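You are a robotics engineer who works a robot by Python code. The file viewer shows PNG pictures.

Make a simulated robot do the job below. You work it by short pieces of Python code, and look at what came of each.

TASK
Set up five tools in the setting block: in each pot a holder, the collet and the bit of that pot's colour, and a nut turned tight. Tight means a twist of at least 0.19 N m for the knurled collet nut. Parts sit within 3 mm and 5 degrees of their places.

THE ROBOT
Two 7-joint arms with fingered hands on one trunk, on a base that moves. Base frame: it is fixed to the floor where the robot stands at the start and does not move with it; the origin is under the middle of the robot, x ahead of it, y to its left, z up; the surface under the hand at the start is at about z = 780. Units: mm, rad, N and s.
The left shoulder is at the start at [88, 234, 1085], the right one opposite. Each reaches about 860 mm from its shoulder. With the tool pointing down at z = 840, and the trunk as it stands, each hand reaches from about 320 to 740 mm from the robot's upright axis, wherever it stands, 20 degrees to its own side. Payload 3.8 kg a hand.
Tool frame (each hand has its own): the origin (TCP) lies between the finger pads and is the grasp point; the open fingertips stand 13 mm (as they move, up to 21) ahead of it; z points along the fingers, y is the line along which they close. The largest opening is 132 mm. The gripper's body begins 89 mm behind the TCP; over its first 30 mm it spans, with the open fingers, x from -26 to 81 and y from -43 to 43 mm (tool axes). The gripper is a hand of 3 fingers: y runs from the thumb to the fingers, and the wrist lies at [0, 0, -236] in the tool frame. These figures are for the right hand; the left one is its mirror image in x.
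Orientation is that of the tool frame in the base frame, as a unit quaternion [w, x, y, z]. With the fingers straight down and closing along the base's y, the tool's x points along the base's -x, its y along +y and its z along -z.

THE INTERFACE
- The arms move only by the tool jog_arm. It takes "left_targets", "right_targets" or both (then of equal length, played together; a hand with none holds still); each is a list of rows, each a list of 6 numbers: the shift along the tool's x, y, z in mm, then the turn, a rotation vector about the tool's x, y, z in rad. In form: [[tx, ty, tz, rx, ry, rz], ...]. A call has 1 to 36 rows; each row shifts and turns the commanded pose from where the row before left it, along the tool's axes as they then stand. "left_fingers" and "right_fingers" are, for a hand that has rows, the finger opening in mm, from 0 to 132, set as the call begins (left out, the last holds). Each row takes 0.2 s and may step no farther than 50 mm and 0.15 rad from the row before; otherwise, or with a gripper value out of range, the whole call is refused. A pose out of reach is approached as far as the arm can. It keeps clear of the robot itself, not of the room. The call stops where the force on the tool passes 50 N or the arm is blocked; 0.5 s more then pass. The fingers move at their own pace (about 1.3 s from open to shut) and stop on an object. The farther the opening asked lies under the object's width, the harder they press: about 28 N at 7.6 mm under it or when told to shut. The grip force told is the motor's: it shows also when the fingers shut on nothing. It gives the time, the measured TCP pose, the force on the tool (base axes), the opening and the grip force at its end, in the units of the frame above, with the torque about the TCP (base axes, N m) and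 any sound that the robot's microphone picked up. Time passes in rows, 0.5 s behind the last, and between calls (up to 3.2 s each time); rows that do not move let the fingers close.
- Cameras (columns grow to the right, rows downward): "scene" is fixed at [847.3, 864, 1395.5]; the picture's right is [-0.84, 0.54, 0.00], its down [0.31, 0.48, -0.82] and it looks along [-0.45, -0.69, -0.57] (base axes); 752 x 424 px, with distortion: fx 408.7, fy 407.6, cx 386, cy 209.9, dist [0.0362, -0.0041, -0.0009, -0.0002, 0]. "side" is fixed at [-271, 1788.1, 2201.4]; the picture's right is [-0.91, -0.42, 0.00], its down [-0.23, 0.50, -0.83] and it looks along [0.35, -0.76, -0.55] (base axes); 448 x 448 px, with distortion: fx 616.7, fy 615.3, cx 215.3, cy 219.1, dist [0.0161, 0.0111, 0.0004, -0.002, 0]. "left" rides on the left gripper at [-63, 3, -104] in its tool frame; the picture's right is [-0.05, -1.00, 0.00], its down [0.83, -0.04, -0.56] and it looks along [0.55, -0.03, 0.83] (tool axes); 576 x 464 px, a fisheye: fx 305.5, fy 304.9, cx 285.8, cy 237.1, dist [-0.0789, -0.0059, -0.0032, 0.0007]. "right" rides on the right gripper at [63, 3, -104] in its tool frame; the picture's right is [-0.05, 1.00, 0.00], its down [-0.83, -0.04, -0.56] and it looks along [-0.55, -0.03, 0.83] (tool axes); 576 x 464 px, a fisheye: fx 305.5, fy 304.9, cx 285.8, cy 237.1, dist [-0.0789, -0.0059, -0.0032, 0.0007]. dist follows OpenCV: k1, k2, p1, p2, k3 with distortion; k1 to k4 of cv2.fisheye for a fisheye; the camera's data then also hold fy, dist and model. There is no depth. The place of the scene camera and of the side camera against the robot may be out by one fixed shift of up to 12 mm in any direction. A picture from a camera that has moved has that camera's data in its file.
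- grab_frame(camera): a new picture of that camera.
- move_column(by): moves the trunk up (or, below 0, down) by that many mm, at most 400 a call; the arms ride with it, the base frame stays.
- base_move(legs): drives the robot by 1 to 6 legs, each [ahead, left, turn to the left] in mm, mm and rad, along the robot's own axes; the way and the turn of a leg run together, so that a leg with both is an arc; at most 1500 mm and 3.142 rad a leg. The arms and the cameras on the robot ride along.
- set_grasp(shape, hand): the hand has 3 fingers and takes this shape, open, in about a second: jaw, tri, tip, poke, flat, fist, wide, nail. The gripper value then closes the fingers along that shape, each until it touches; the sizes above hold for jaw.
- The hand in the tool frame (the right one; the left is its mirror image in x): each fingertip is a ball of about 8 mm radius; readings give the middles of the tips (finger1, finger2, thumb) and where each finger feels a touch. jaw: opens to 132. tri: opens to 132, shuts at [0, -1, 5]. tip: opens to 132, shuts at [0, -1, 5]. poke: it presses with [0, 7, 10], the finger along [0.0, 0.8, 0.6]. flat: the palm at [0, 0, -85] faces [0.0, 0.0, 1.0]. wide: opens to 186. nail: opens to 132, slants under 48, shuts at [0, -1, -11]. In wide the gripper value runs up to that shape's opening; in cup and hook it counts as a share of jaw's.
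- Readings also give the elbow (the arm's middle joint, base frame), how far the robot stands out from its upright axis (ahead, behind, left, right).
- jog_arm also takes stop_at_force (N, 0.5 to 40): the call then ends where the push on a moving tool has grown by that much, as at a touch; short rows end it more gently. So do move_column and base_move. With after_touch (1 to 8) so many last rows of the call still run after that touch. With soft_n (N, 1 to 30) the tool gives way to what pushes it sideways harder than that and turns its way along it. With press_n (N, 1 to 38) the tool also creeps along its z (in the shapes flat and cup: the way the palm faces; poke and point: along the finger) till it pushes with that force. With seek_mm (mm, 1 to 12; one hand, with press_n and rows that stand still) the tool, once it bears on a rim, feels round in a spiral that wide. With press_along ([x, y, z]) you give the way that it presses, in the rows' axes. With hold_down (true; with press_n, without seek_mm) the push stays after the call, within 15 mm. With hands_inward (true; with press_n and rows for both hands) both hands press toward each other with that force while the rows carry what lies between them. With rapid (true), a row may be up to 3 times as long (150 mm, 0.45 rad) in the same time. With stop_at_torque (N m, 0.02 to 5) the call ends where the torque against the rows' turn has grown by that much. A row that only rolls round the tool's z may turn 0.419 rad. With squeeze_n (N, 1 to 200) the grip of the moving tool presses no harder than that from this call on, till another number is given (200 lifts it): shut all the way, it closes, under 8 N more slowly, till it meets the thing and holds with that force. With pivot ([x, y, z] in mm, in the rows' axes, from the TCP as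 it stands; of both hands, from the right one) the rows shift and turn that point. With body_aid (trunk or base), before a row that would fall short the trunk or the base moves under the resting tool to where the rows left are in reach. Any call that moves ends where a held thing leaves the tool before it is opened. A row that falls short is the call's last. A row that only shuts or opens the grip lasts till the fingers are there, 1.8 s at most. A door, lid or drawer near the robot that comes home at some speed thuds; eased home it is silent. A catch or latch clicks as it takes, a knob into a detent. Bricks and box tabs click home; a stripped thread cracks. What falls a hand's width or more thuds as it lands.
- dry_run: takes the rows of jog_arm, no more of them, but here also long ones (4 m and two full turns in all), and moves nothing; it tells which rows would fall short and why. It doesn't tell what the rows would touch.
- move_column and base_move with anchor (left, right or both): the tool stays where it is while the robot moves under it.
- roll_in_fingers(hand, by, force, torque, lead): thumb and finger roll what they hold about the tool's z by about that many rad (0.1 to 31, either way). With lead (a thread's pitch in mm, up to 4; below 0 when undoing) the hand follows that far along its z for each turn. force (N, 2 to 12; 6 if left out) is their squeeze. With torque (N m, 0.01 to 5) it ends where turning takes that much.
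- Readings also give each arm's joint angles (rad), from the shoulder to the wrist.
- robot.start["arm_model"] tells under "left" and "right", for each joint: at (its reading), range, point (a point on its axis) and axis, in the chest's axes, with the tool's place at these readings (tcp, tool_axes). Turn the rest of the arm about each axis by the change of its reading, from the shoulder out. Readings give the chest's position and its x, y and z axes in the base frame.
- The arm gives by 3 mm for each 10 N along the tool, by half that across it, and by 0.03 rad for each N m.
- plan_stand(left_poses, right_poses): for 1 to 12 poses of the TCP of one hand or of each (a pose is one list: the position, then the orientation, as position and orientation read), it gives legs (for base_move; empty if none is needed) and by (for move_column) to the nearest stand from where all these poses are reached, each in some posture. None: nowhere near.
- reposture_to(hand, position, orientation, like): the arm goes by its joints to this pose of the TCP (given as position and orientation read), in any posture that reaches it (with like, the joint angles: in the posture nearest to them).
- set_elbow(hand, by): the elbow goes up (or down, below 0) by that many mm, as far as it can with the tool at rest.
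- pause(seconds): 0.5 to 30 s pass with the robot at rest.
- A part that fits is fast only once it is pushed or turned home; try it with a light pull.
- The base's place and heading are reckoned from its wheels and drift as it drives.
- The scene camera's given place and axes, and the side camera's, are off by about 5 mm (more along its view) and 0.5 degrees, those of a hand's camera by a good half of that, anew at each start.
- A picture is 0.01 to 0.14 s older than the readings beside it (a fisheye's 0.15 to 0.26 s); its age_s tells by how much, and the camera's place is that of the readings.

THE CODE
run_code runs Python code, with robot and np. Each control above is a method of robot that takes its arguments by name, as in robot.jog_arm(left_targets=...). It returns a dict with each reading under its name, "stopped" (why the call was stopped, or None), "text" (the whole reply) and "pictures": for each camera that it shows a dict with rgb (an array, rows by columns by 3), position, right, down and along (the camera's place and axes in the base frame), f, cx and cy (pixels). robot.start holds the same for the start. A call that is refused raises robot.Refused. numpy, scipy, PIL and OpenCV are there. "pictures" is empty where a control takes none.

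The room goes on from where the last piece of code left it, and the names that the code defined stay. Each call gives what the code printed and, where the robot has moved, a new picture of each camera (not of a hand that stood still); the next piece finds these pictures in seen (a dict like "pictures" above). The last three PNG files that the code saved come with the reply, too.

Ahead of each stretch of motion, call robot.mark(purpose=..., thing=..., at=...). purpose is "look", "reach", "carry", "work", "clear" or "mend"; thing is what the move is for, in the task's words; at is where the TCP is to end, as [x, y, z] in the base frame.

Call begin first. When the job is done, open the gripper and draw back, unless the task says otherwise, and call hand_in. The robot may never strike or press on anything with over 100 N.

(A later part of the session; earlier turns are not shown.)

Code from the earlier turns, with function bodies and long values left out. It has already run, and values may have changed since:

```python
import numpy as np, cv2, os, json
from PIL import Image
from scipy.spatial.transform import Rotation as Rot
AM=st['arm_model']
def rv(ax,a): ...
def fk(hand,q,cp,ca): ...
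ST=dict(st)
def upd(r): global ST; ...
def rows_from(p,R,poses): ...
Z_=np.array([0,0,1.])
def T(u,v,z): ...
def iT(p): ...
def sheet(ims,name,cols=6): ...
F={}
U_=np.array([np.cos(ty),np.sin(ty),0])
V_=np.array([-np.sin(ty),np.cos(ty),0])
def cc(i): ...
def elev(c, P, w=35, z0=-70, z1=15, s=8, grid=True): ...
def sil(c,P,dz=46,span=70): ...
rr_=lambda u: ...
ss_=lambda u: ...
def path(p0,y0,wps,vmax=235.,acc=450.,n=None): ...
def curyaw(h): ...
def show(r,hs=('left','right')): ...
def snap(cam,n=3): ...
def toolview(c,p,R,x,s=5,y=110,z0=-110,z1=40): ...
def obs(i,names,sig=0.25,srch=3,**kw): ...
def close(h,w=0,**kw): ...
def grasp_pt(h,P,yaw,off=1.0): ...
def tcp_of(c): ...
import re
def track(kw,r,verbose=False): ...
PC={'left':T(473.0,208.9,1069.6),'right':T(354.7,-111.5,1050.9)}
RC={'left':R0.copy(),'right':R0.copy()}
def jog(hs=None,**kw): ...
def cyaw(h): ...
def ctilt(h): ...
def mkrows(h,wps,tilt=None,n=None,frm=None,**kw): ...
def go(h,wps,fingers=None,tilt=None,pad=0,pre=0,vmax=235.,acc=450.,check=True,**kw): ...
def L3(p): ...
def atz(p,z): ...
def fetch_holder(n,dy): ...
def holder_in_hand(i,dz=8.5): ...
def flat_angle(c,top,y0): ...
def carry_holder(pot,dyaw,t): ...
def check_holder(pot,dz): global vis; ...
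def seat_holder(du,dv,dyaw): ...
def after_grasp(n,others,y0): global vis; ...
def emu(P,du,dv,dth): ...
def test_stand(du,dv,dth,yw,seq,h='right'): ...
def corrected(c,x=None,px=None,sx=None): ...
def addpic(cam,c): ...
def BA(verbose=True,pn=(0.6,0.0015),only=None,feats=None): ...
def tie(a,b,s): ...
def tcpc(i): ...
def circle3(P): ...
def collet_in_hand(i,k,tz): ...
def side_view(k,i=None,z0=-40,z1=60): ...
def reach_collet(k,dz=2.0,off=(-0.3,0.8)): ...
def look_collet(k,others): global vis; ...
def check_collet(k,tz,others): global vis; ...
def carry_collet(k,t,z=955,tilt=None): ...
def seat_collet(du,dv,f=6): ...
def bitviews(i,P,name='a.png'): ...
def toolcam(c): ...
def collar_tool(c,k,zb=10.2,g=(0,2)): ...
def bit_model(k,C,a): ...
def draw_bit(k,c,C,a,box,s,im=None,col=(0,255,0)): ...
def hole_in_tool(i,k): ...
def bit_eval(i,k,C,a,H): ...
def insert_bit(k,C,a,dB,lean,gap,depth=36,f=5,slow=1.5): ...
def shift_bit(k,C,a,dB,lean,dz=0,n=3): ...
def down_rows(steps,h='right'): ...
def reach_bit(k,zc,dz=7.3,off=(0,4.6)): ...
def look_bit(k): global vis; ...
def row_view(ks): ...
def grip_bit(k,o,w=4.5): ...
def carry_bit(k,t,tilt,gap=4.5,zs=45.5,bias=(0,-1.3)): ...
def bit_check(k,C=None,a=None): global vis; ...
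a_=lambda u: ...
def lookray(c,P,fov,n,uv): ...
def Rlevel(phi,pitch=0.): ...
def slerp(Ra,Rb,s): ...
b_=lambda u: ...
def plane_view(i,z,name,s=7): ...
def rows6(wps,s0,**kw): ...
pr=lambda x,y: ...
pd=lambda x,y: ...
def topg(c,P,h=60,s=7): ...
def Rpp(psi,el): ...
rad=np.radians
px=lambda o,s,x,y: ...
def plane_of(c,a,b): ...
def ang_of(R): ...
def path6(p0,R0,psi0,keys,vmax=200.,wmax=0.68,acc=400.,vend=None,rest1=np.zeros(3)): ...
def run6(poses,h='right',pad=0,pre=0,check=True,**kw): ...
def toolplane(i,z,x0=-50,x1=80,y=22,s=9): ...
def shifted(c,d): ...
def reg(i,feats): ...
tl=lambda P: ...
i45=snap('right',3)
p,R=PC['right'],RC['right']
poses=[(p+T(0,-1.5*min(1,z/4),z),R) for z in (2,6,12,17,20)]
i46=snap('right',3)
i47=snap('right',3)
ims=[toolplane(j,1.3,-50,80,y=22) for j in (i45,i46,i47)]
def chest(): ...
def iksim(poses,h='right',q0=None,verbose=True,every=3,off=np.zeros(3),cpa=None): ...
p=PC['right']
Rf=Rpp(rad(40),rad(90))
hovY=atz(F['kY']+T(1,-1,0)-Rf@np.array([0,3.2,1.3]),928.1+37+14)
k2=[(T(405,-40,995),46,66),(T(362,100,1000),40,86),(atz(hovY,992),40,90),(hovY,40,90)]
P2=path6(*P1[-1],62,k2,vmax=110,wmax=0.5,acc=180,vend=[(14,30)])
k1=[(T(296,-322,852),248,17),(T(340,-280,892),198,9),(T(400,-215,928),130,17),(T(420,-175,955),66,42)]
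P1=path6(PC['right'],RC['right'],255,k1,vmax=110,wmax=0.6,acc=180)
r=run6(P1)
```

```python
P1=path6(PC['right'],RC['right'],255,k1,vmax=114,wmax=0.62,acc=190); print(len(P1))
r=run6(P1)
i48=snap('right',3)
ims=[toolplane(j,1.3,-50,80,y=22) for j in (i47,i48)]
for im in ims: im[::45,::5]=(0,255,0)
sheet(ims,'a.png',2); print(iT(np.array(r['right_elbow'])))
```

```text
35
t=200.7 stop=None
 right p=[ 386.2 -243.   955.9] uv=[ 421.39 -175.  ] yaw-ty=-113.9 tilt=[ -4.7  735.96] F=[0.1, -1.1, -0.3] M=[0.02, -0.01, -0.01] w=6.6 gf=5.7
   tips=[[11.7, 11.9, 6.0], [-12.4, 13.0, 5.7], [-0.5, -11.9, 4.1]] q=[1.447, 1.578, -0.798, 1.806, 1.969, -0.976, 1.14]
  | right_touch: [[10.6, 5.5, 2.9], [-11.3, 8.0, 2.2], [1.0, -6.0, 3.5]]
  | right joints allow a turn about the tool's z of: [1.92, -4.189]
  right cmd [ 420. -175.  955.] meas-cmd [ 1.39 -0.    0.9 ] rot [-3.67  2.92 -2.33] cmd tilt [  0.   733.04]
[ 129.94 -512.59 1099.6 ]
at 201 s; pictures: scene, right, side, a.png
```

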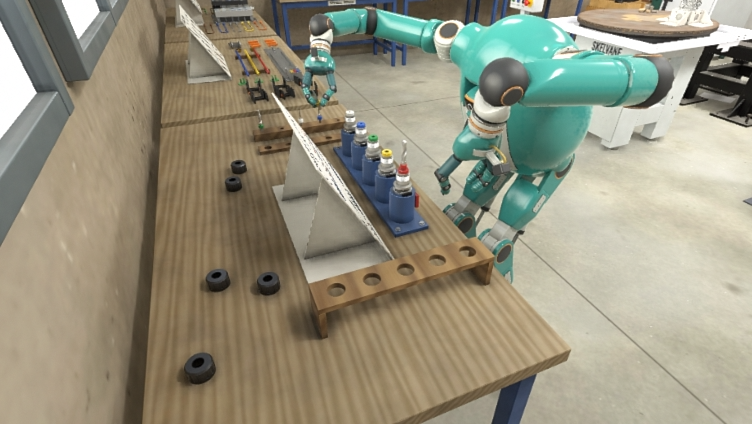

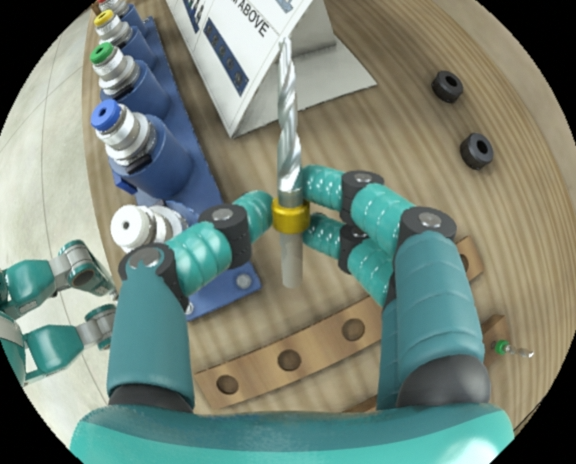

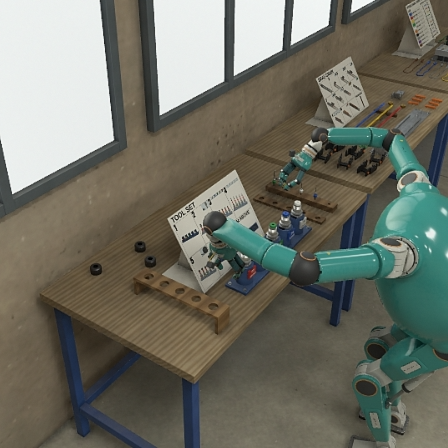

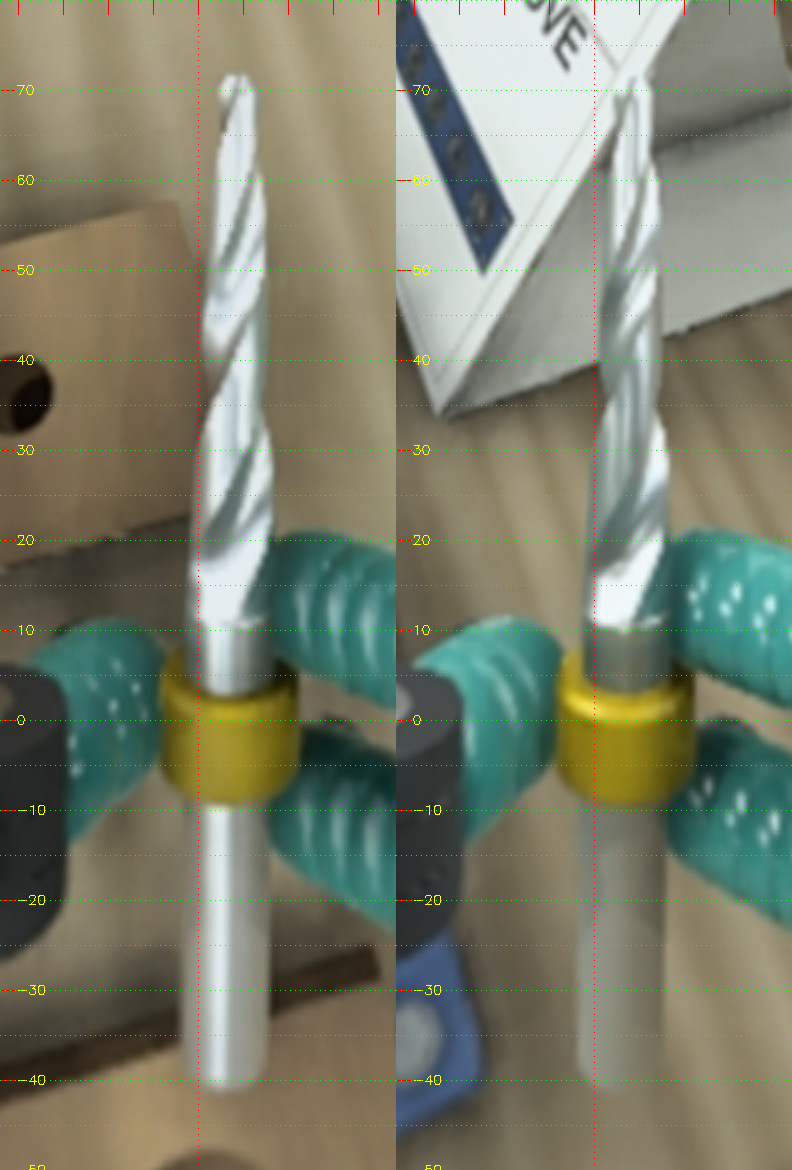

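```python
Rf2=Rf@rv([0,0,1],-0.013); Bt=np.array([-37.2,2.9,1.3])
hovY=F['kY']+T(0.8,-1.2,10)-Rf2@Bt
k2=[(T(405,-40,992),47,63),(T(364,98,998),40,85),(atz(hovY,hovY[2]+15),40,90),(hovY,40,90)]
P2=path6(PC['right'],RC['right'],66,k2,vmax=118,wmax=0.55,acc=190,vend=[(12,30)],rest1=[0,0,-0.013]); print(len(P2),iT(hovY))
o=iksim(P2,every=6)
r=run6(P2,pad=1 if len(P2)<36 else 0); print(iT(np.array(r['right_elbow'])))
i49=snap('right',4); iL=snap('left',5)
A=toolplane(i49,1.3,-70,60,y=25); B=elev(cc(iL),F['kY'],w=35,z0=-20,z1=126,s=8)
n=min(len(A),len(B)); Image.fromarray(np.hstack([A[:n],B[:n]])).save('a.png')
```

```text
34 [333.55 154.65 975.33]
0 [ 420. -171.  956.] [ 1.45  1.58 -0.8   1.82  1.96 -0.96  1.16] dq 0.02 err 0.000 elbow [ 127. -510. 1101.]
6 [ 415. -108.  979.] [ 1.5   1.56 -0.84  2.04  1.58 -0.72  1.72] dq 0.12 err 0.000 elbow [ 135. -504. 1101.]
12 [405. -40. 992.] [ 1.48  1.39 -0.83  2.21  0.92 -0.77  2.37] dq 0.10 err 0.000 elbow [ 168. -476. 1068.]
18 [388.  27. 996.] [ 1.41  1.09 -0.81  2.29  0.38 -1.    2.66] dq 0.08 err 0.000 elbow [ 203. -418.  997.]
24 [366.  93. 998.] [ 1.37  0.79 -0.88  2.25 -0.03 -1.14  2.72] dq 0.05 err 0.000 elbow [ 216. -343.  935.]
30 [334. 155. 991.] [ 1.37  0.56 -0.99  2.16 -0.29 -1.2   2.74] dq 0.02 err 0.000 elbow [ 210. -276.  898.]
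33 [334. 155. 975.] [ 1.34  0.56 -1.    2.15 -0.34 -1.17  2.76] dq 0.01 err 0.000 elbow [ 204. -279.  889.]
t=207.8 stop=None
 right p=[356.4  96.6 974.5] uv=[335.23 154.83] yaw-ty=-139.4 tilt=[ -17.71 1569.1 ] F=[0.3, 0.3, -0.9] M=[0.02, -0.04, -0.02] w=5.5 gf=6.3
   tips=[[11.7, 11.9, 6.0], [-11.6, 11.5, 6.9], [-0.5, -11.9, 4.1]] q=[1.203, 0.456, -0.869, 2.138, -0.34, -1.107, 2.58]
  | right_touch: [[11.0, 5.7, 3.4], [-11.0, 6.9, 3.7], [-0.7, -5.6, 2.8]]
  | right joints allow a turn about the tool's z of: [1.396, -6.283]
  right cmd [333.55 154.65 975.33] meas-cmd [ 1.68  0.18 -0.83] rot [-0.72 -1.6   1.71] cmd tilt [ -20.42 1570.66]
[ 172.65 -271.05  848.8 ]
at 208 s; pictures: scene, right, side, a.png
```

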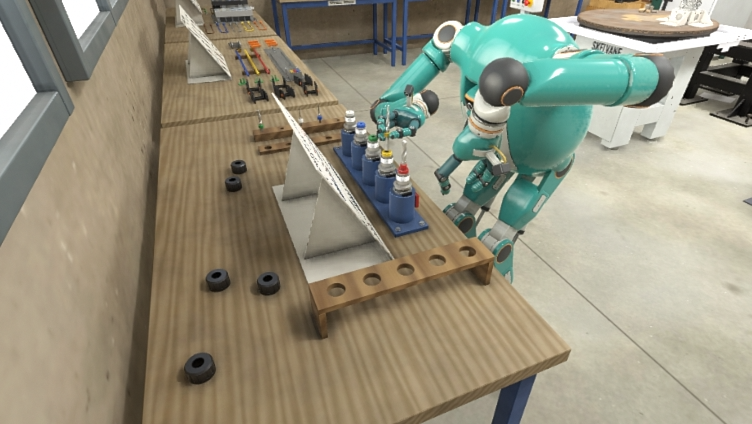

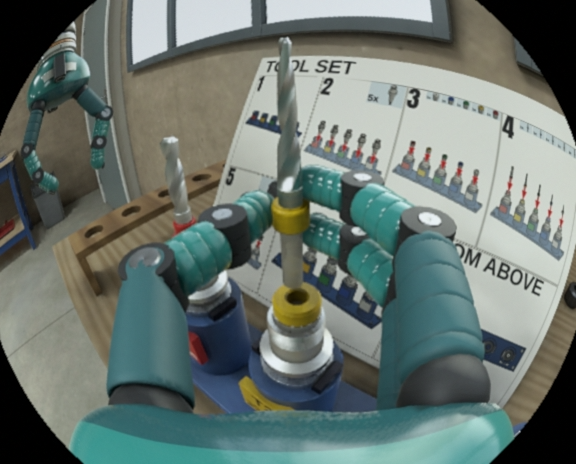

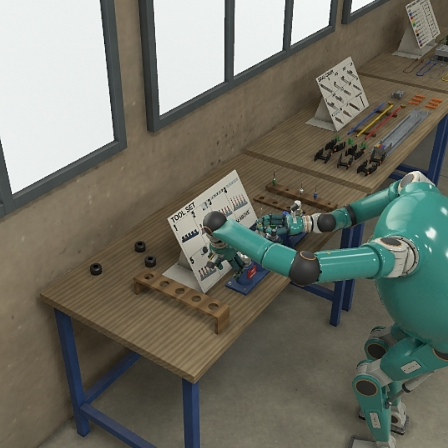

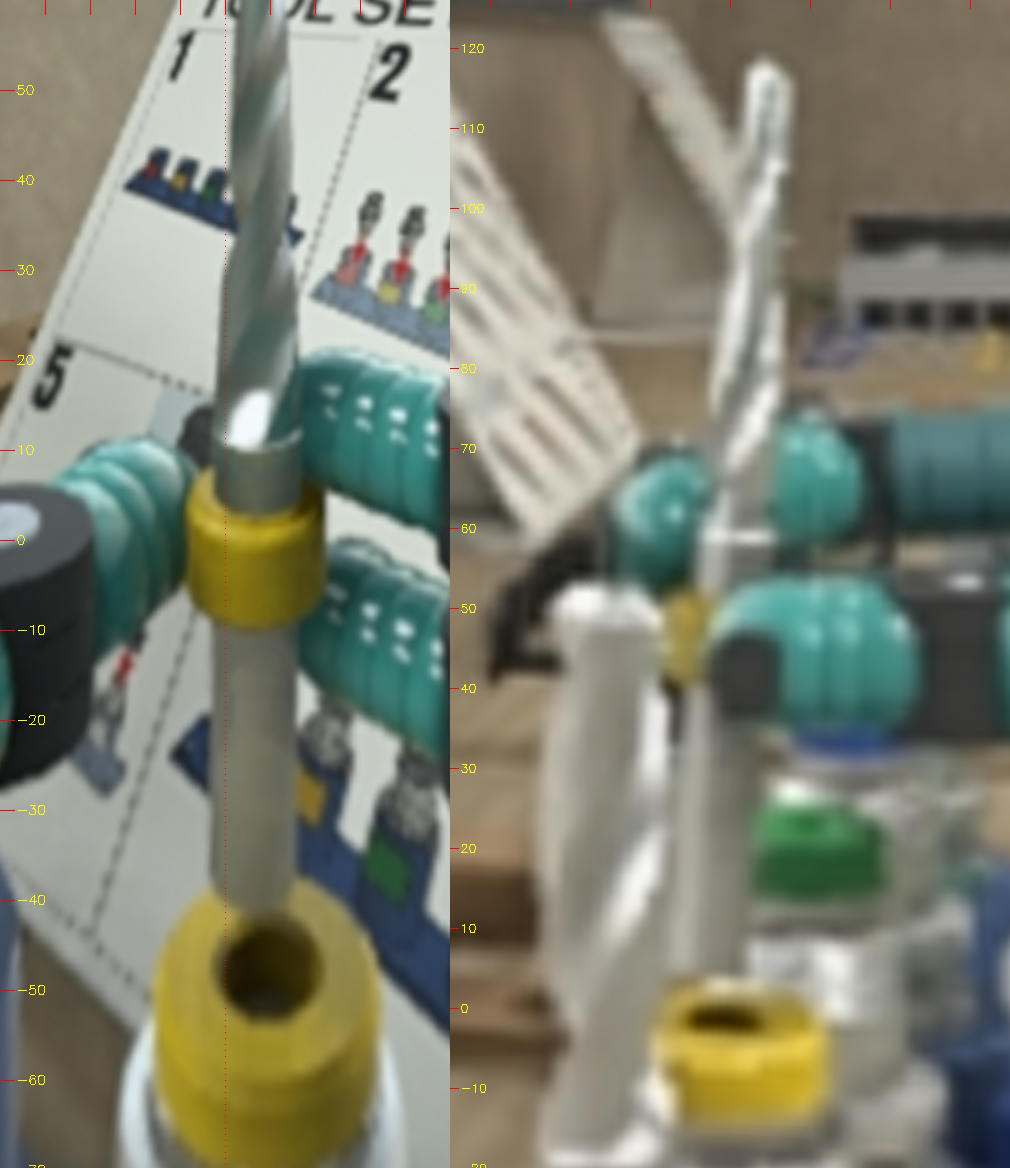

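```python
def gridim(im,s,x0,step=5):
    im=im.copy(); n=im.shape[1]
    for x in np.arange(-200,200,step):
        k=int(round((x-x0)*s))
        if 0<=k<n: im[::7,k]=(255,0,0) if x==0 else (0,255,0)
    return im
cL=cc(iL)
B=gridim(elev(cL,F['kY'],w=30,z0=-60,z1=126,s=7),7,-30)
c=cc(i49); p,R=tcpc(i49); print(iT(p))
B2=gridim(elev(c,F['kY'],w=30,z0=-60,z1=126,s=7),7,-30)
Image.fromarray(np.hstack([B,B2])).save('a.png')
Image.fromarray(np.hstack([gridim(elev(x,F['kY'],w=20,z0=-25,z1=35,s=18),18,-20,2.5) for x in (cL,c)])).save('b.png')
```

```text
[334.19 156.86 974.95]
at 208 s; pictures: a.png, b.png
```

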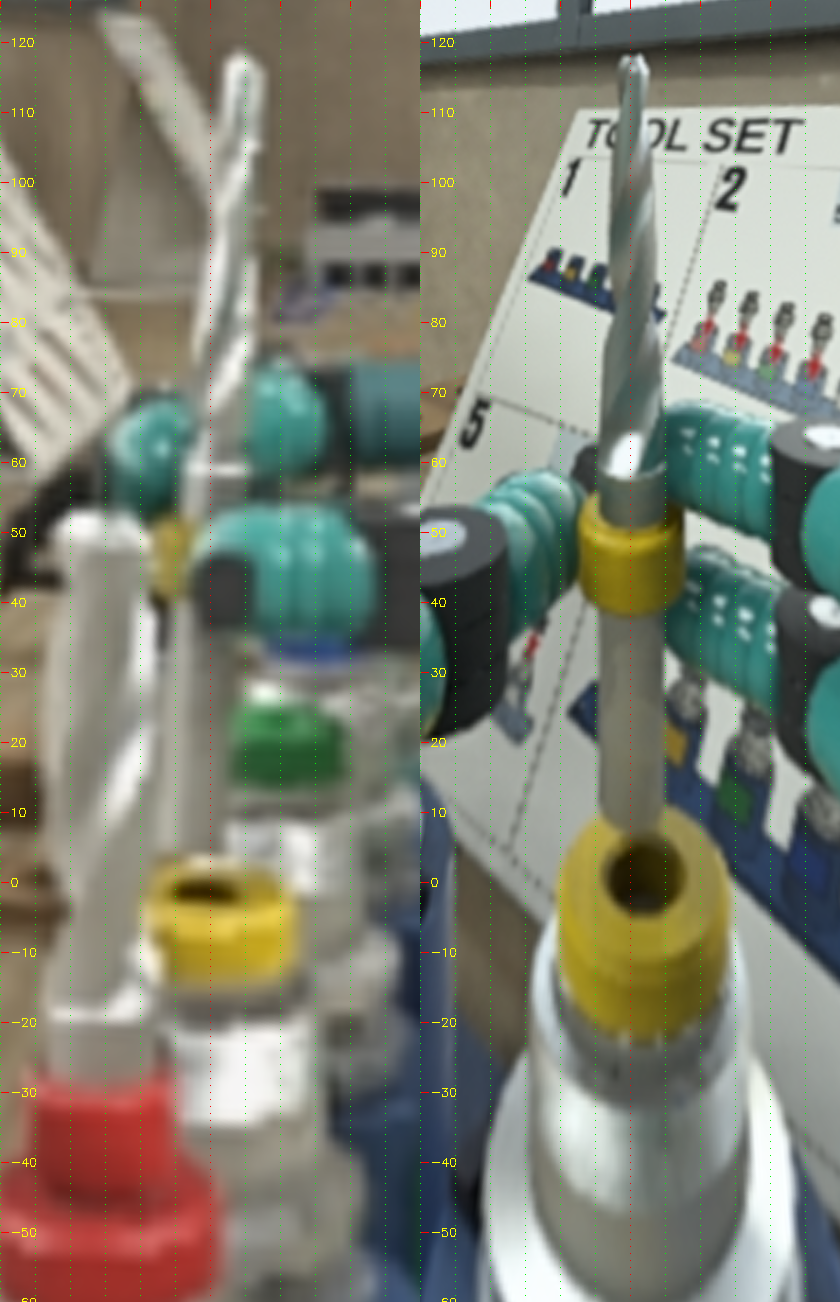

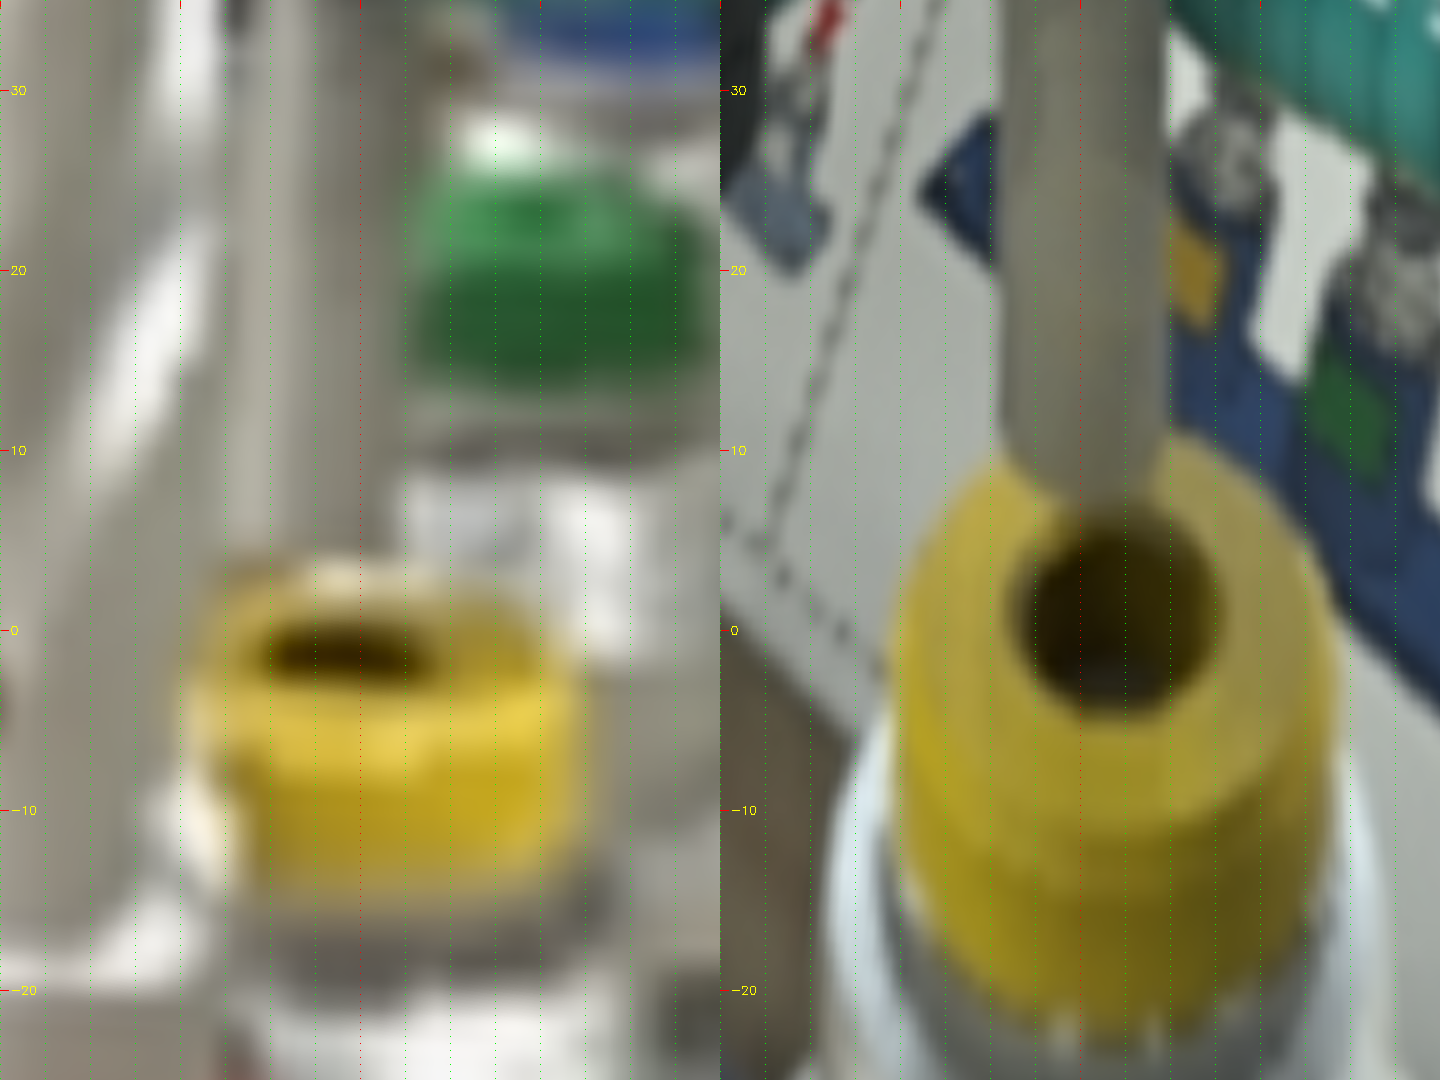

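```python
def move_end(Bt,d,lean,n=4,**kw):
    """shift the point Bt (tool frame) by d (table axes) and take out the lean (top's u,v per height)"""
    p,R=PC['right'],RC['right']; w=lean[0]*U_+lean[1]*V_+Z_; w/=np.linalg.norm(w); rvv=np.cross(w,Z_); B0=p+R@Bt; poses=[]
    for j in range(1,n+1):
        s=j/n; R1=Rot.from_rotvec(rvv*s).as_matrix()@R; poses.append((B0+T(*d)*s-R1@Bt,R1))
    return jog(right_targets=rows_from(p,R,poses)+[[0.]*6],**kw)
def two_views(k,name='b.png',z0=-25,z1=35,tall=True):
    i=snap('right',4); j=snap('left',5); c,cL=cc(i),cc(j); print(iT(tcpc(i)[0]))
    if tall: Image.fromarray(np.hstack([gridim(elev(x,F['k'+k],w=30,z0=-60,z1=126,s=7),7,-30) for x in (cL,c)])).save('a.png')
    Image.fromarray(np.hstack([gridim(elev(x,F['k'+k],w=20,z0=z0,z1=z1,s=18),18,-20,2.5) for x in (cL,c)])).save(name); return i,j
Bt=np.array([-38.5,2.9,3.8])
r=move_end(Bt,(-2.65,-4.6,-2.0),(-0.061,-0.046)); print(iT(np.array(r['right_elbow'])))
i50,iL=two_views('Y')
```

```text
t=209.0 stop=None
 right p=[355.1  93.9 973.6] uv=[334.4  151.95] yaw-ty=-139.4 tilt=[ -19.94 1495.31] F=[-1.1, -0.2, 0.0] M=[0.0, -0.02, 0.01] w=5.6 gf=5.8
   tips=[[11.7, 11.9, 6.0], [-11.6, 11.5, 6.9], [-0.5, -11.9, 4.1]] q=[1.25, 0.473, -0.862, 2.159, -0.227, -1.187, 2.55]
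  | right_touch: [[10.7, 6.8, 3.8], [-11.0, 6.6, 4.0], [0.8, -6.5, 3.0]]
  | right joints allow a turn about the tool's z of: [1.396, -6.283]
  right cmd [333.25 151.82 973.52] meas-cmd [1.15 0.13 0.08] rot [-2.75  0.69 -4.1 ] cmd tilt [ -13.5  1494.66]
[ 182.86 -263.03  863.3 ]
[333.64 153.64 973.98]
at 209 s; pictures: scene, right, side, a.png, b.png
```

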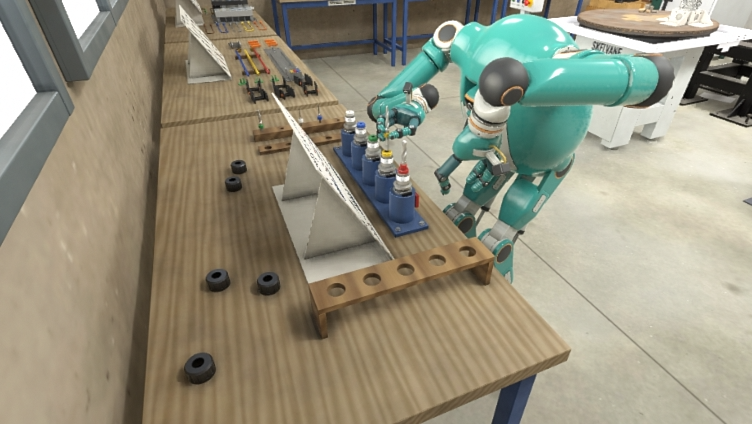

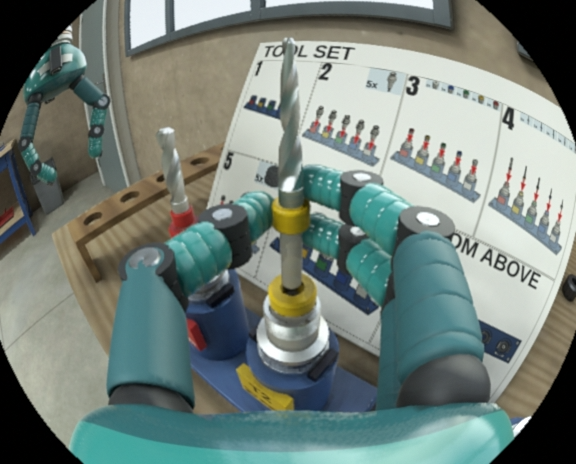

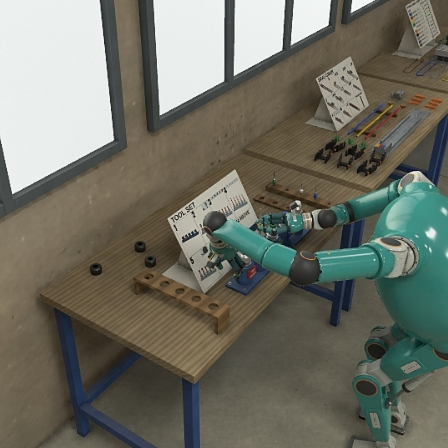

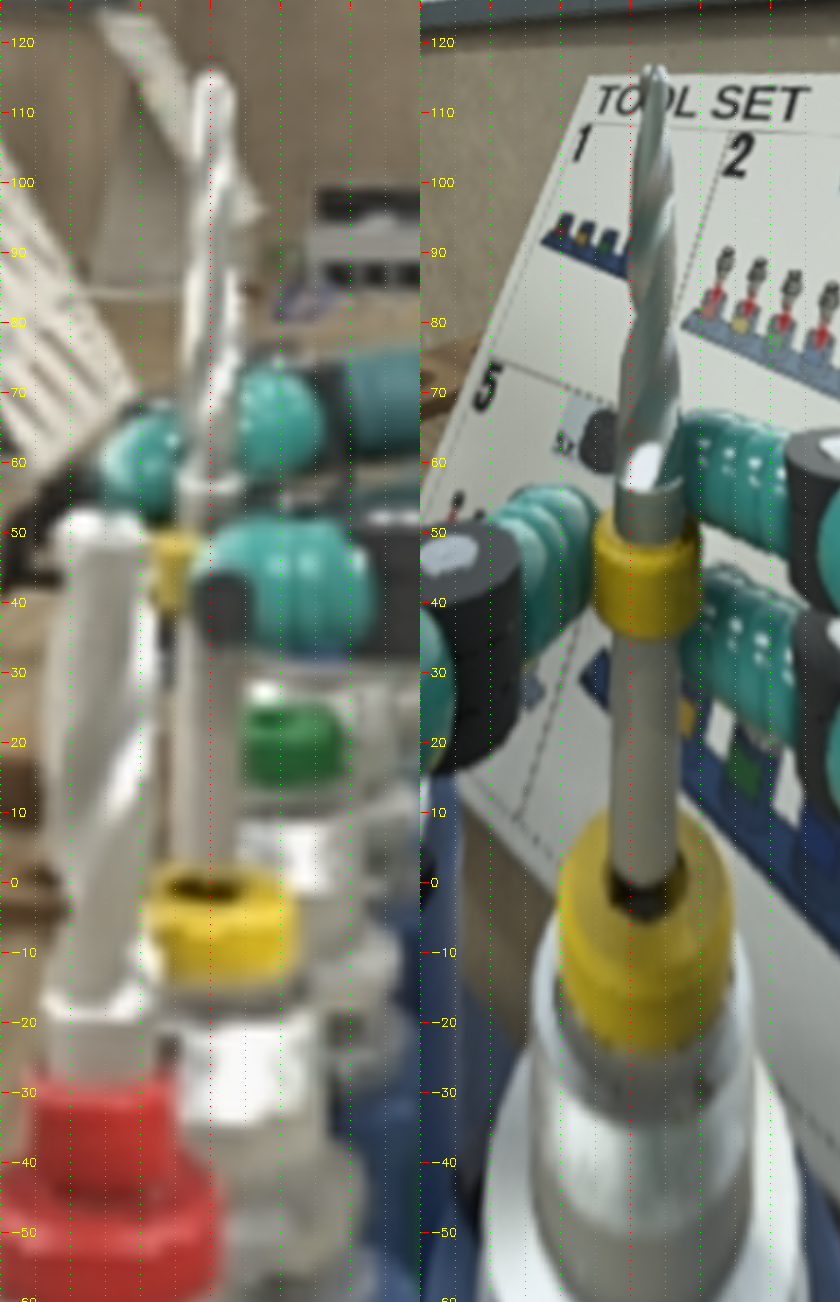

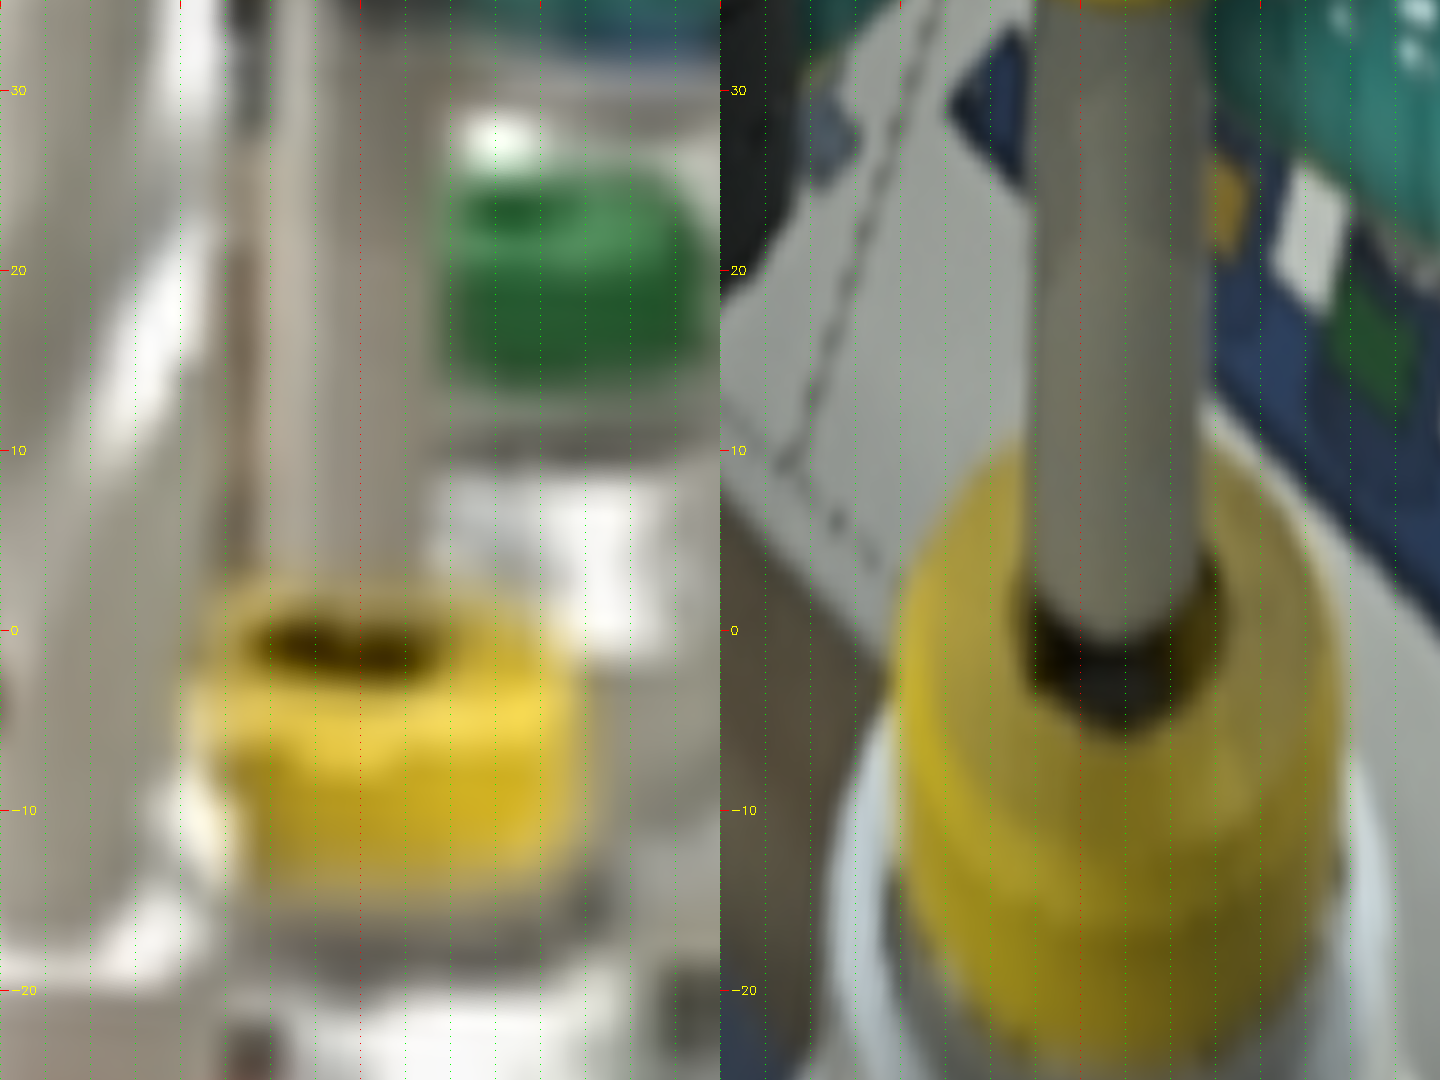

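```python
p,R=PC['right'],RC['right']
poses=[(p+T(-0.6*a,-0.7*a,-z),R) for a,z in [(0.6,0.8),(1,1.8),(1,3),(1,4.2),(1,5.5),(1,7),(1,9),(1,11.5),(1,14),(1,16.5),(1,18)]]
r=run6(poses,check=False,stop_at_force=3,pad=1); print(iT(np.array(r['right_elbow'])))
i51,iL=two_views('Y')
```

```text
t=211.0 stop=stopped in row 8 (right hand): the force on the tool changed by as much as was asked; the commanded pose now lies on the row's line, as far along as the tool got
 right p=[354.9  92.4 968.6] uv=[334.45 150.44] yaw-ty=-139.4 tilt=[ -19.94 1495.31] F=[-0.6, 0.1, 0.6] M=[-0.02, -0.04, -0.01] w=6.5 gf=5.9
   tips=[[11.8, 11.8, 5.7], [-12.0, 11.4, 5.0], [-0.5, -11.9, 4.1]] q=[1.234, 0.471, -0.866, 2.157, -0.239, -1.175, 2.548]
  | right_touch: [[11.6, 6.1, 3.3], [-10.6, 5.7, 3.0], [-0.5, -5.2, 3.1]]
  | right joints allow a turn about the tool's z of: [1.396, -6.283]
  | stopped in row 8 (right hand): the force on the tool changed by as much as was asked; the commanded pose now lies on the row's line, as far along as the tool got
  right cmd [332.65 151.12 968.6 ] meas-cmd [ 1.8  -0.68  0.  ] rot [-2.75  0.69 -4.1 ] cmd tilt [ -13.5  1494.66]
[ 180.8  -268.85  858.4 ]
[332.41 152.77 969.66]
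at 211 s; pictures: scene, right, side, a.png, b.png
```

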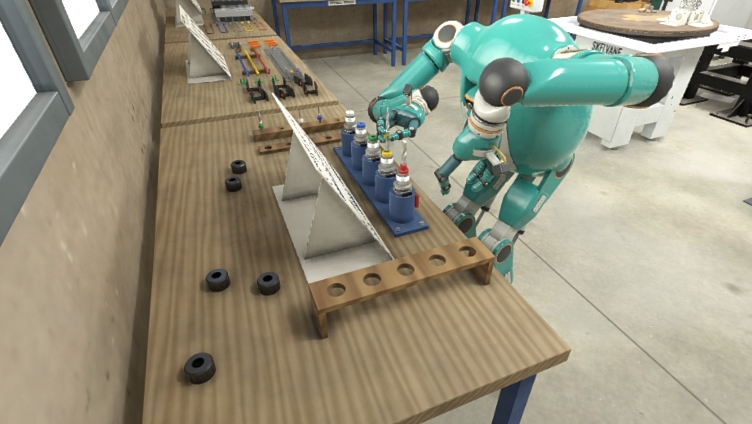

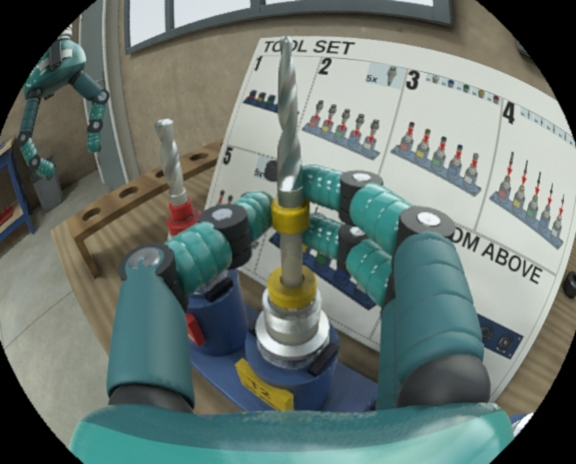

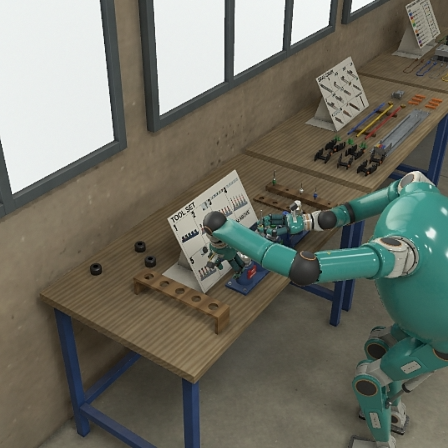

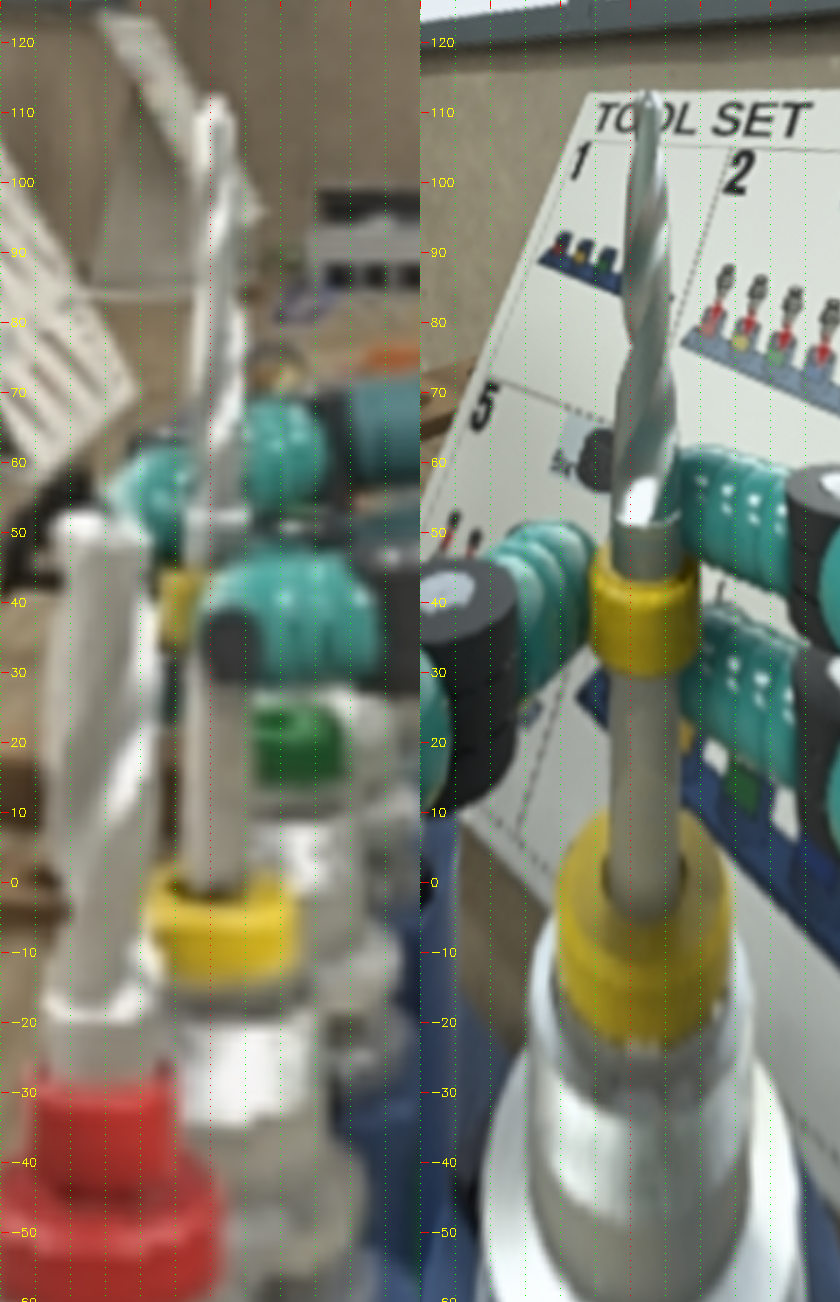

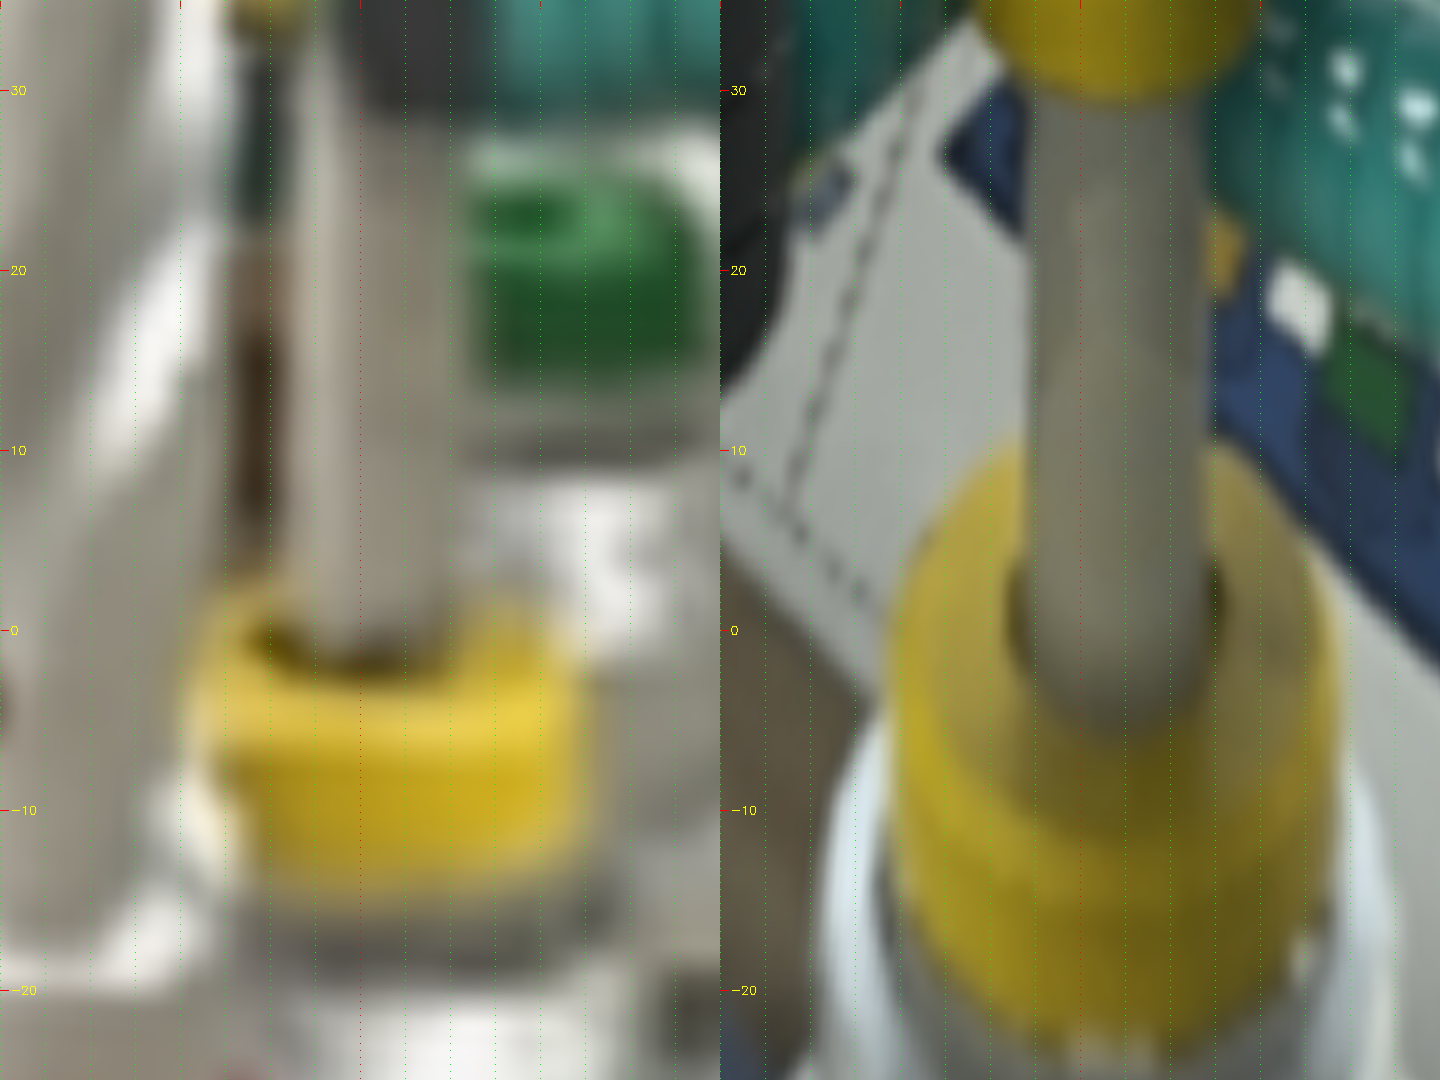

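```python
r=move_end(Bt,(1.05,0.95,0),(0,0),n=2)
i52,iL=two_views('Y',tall=False)
```

```text
t=211.7 stop=None
 right p=[355.9  93.8 969.1] uv=[335.2  151.99] yaw-ty=-139.4 tilt=[ -19.37 1493.9 ] F=[-0.4, -0.3, 1.3] M=[-0.01, 0.01, 0.02] w=6.6 gf=6.6
   tips=[[11.8, 11.8, 5.7], [-12.0, 11.4, 5.0], [-0.5, -11.9, 4.1]] q=[1.236, 0.471, -0.864, 2.154, -0.236, -1.173, 2.548]
  | right_touch: [[10.7, 5.8, 2.7], [-10.9, 5.7, 3.1], [-0.5, -5.6, 3.7]]
  | right joints allow a turn about the tool's z of: [1.396, -6.283]
  right cmd [333.7  152.07 968.6 ] meas-cmd [ 1.5  -0.08  0.5 ] rot [-2.36 -0.73 -3.75] cmd tilt [ -13.5  1494.66]
[335.44 152.6  967.32]
at 212 s; pictures: scene, side, b.png
```

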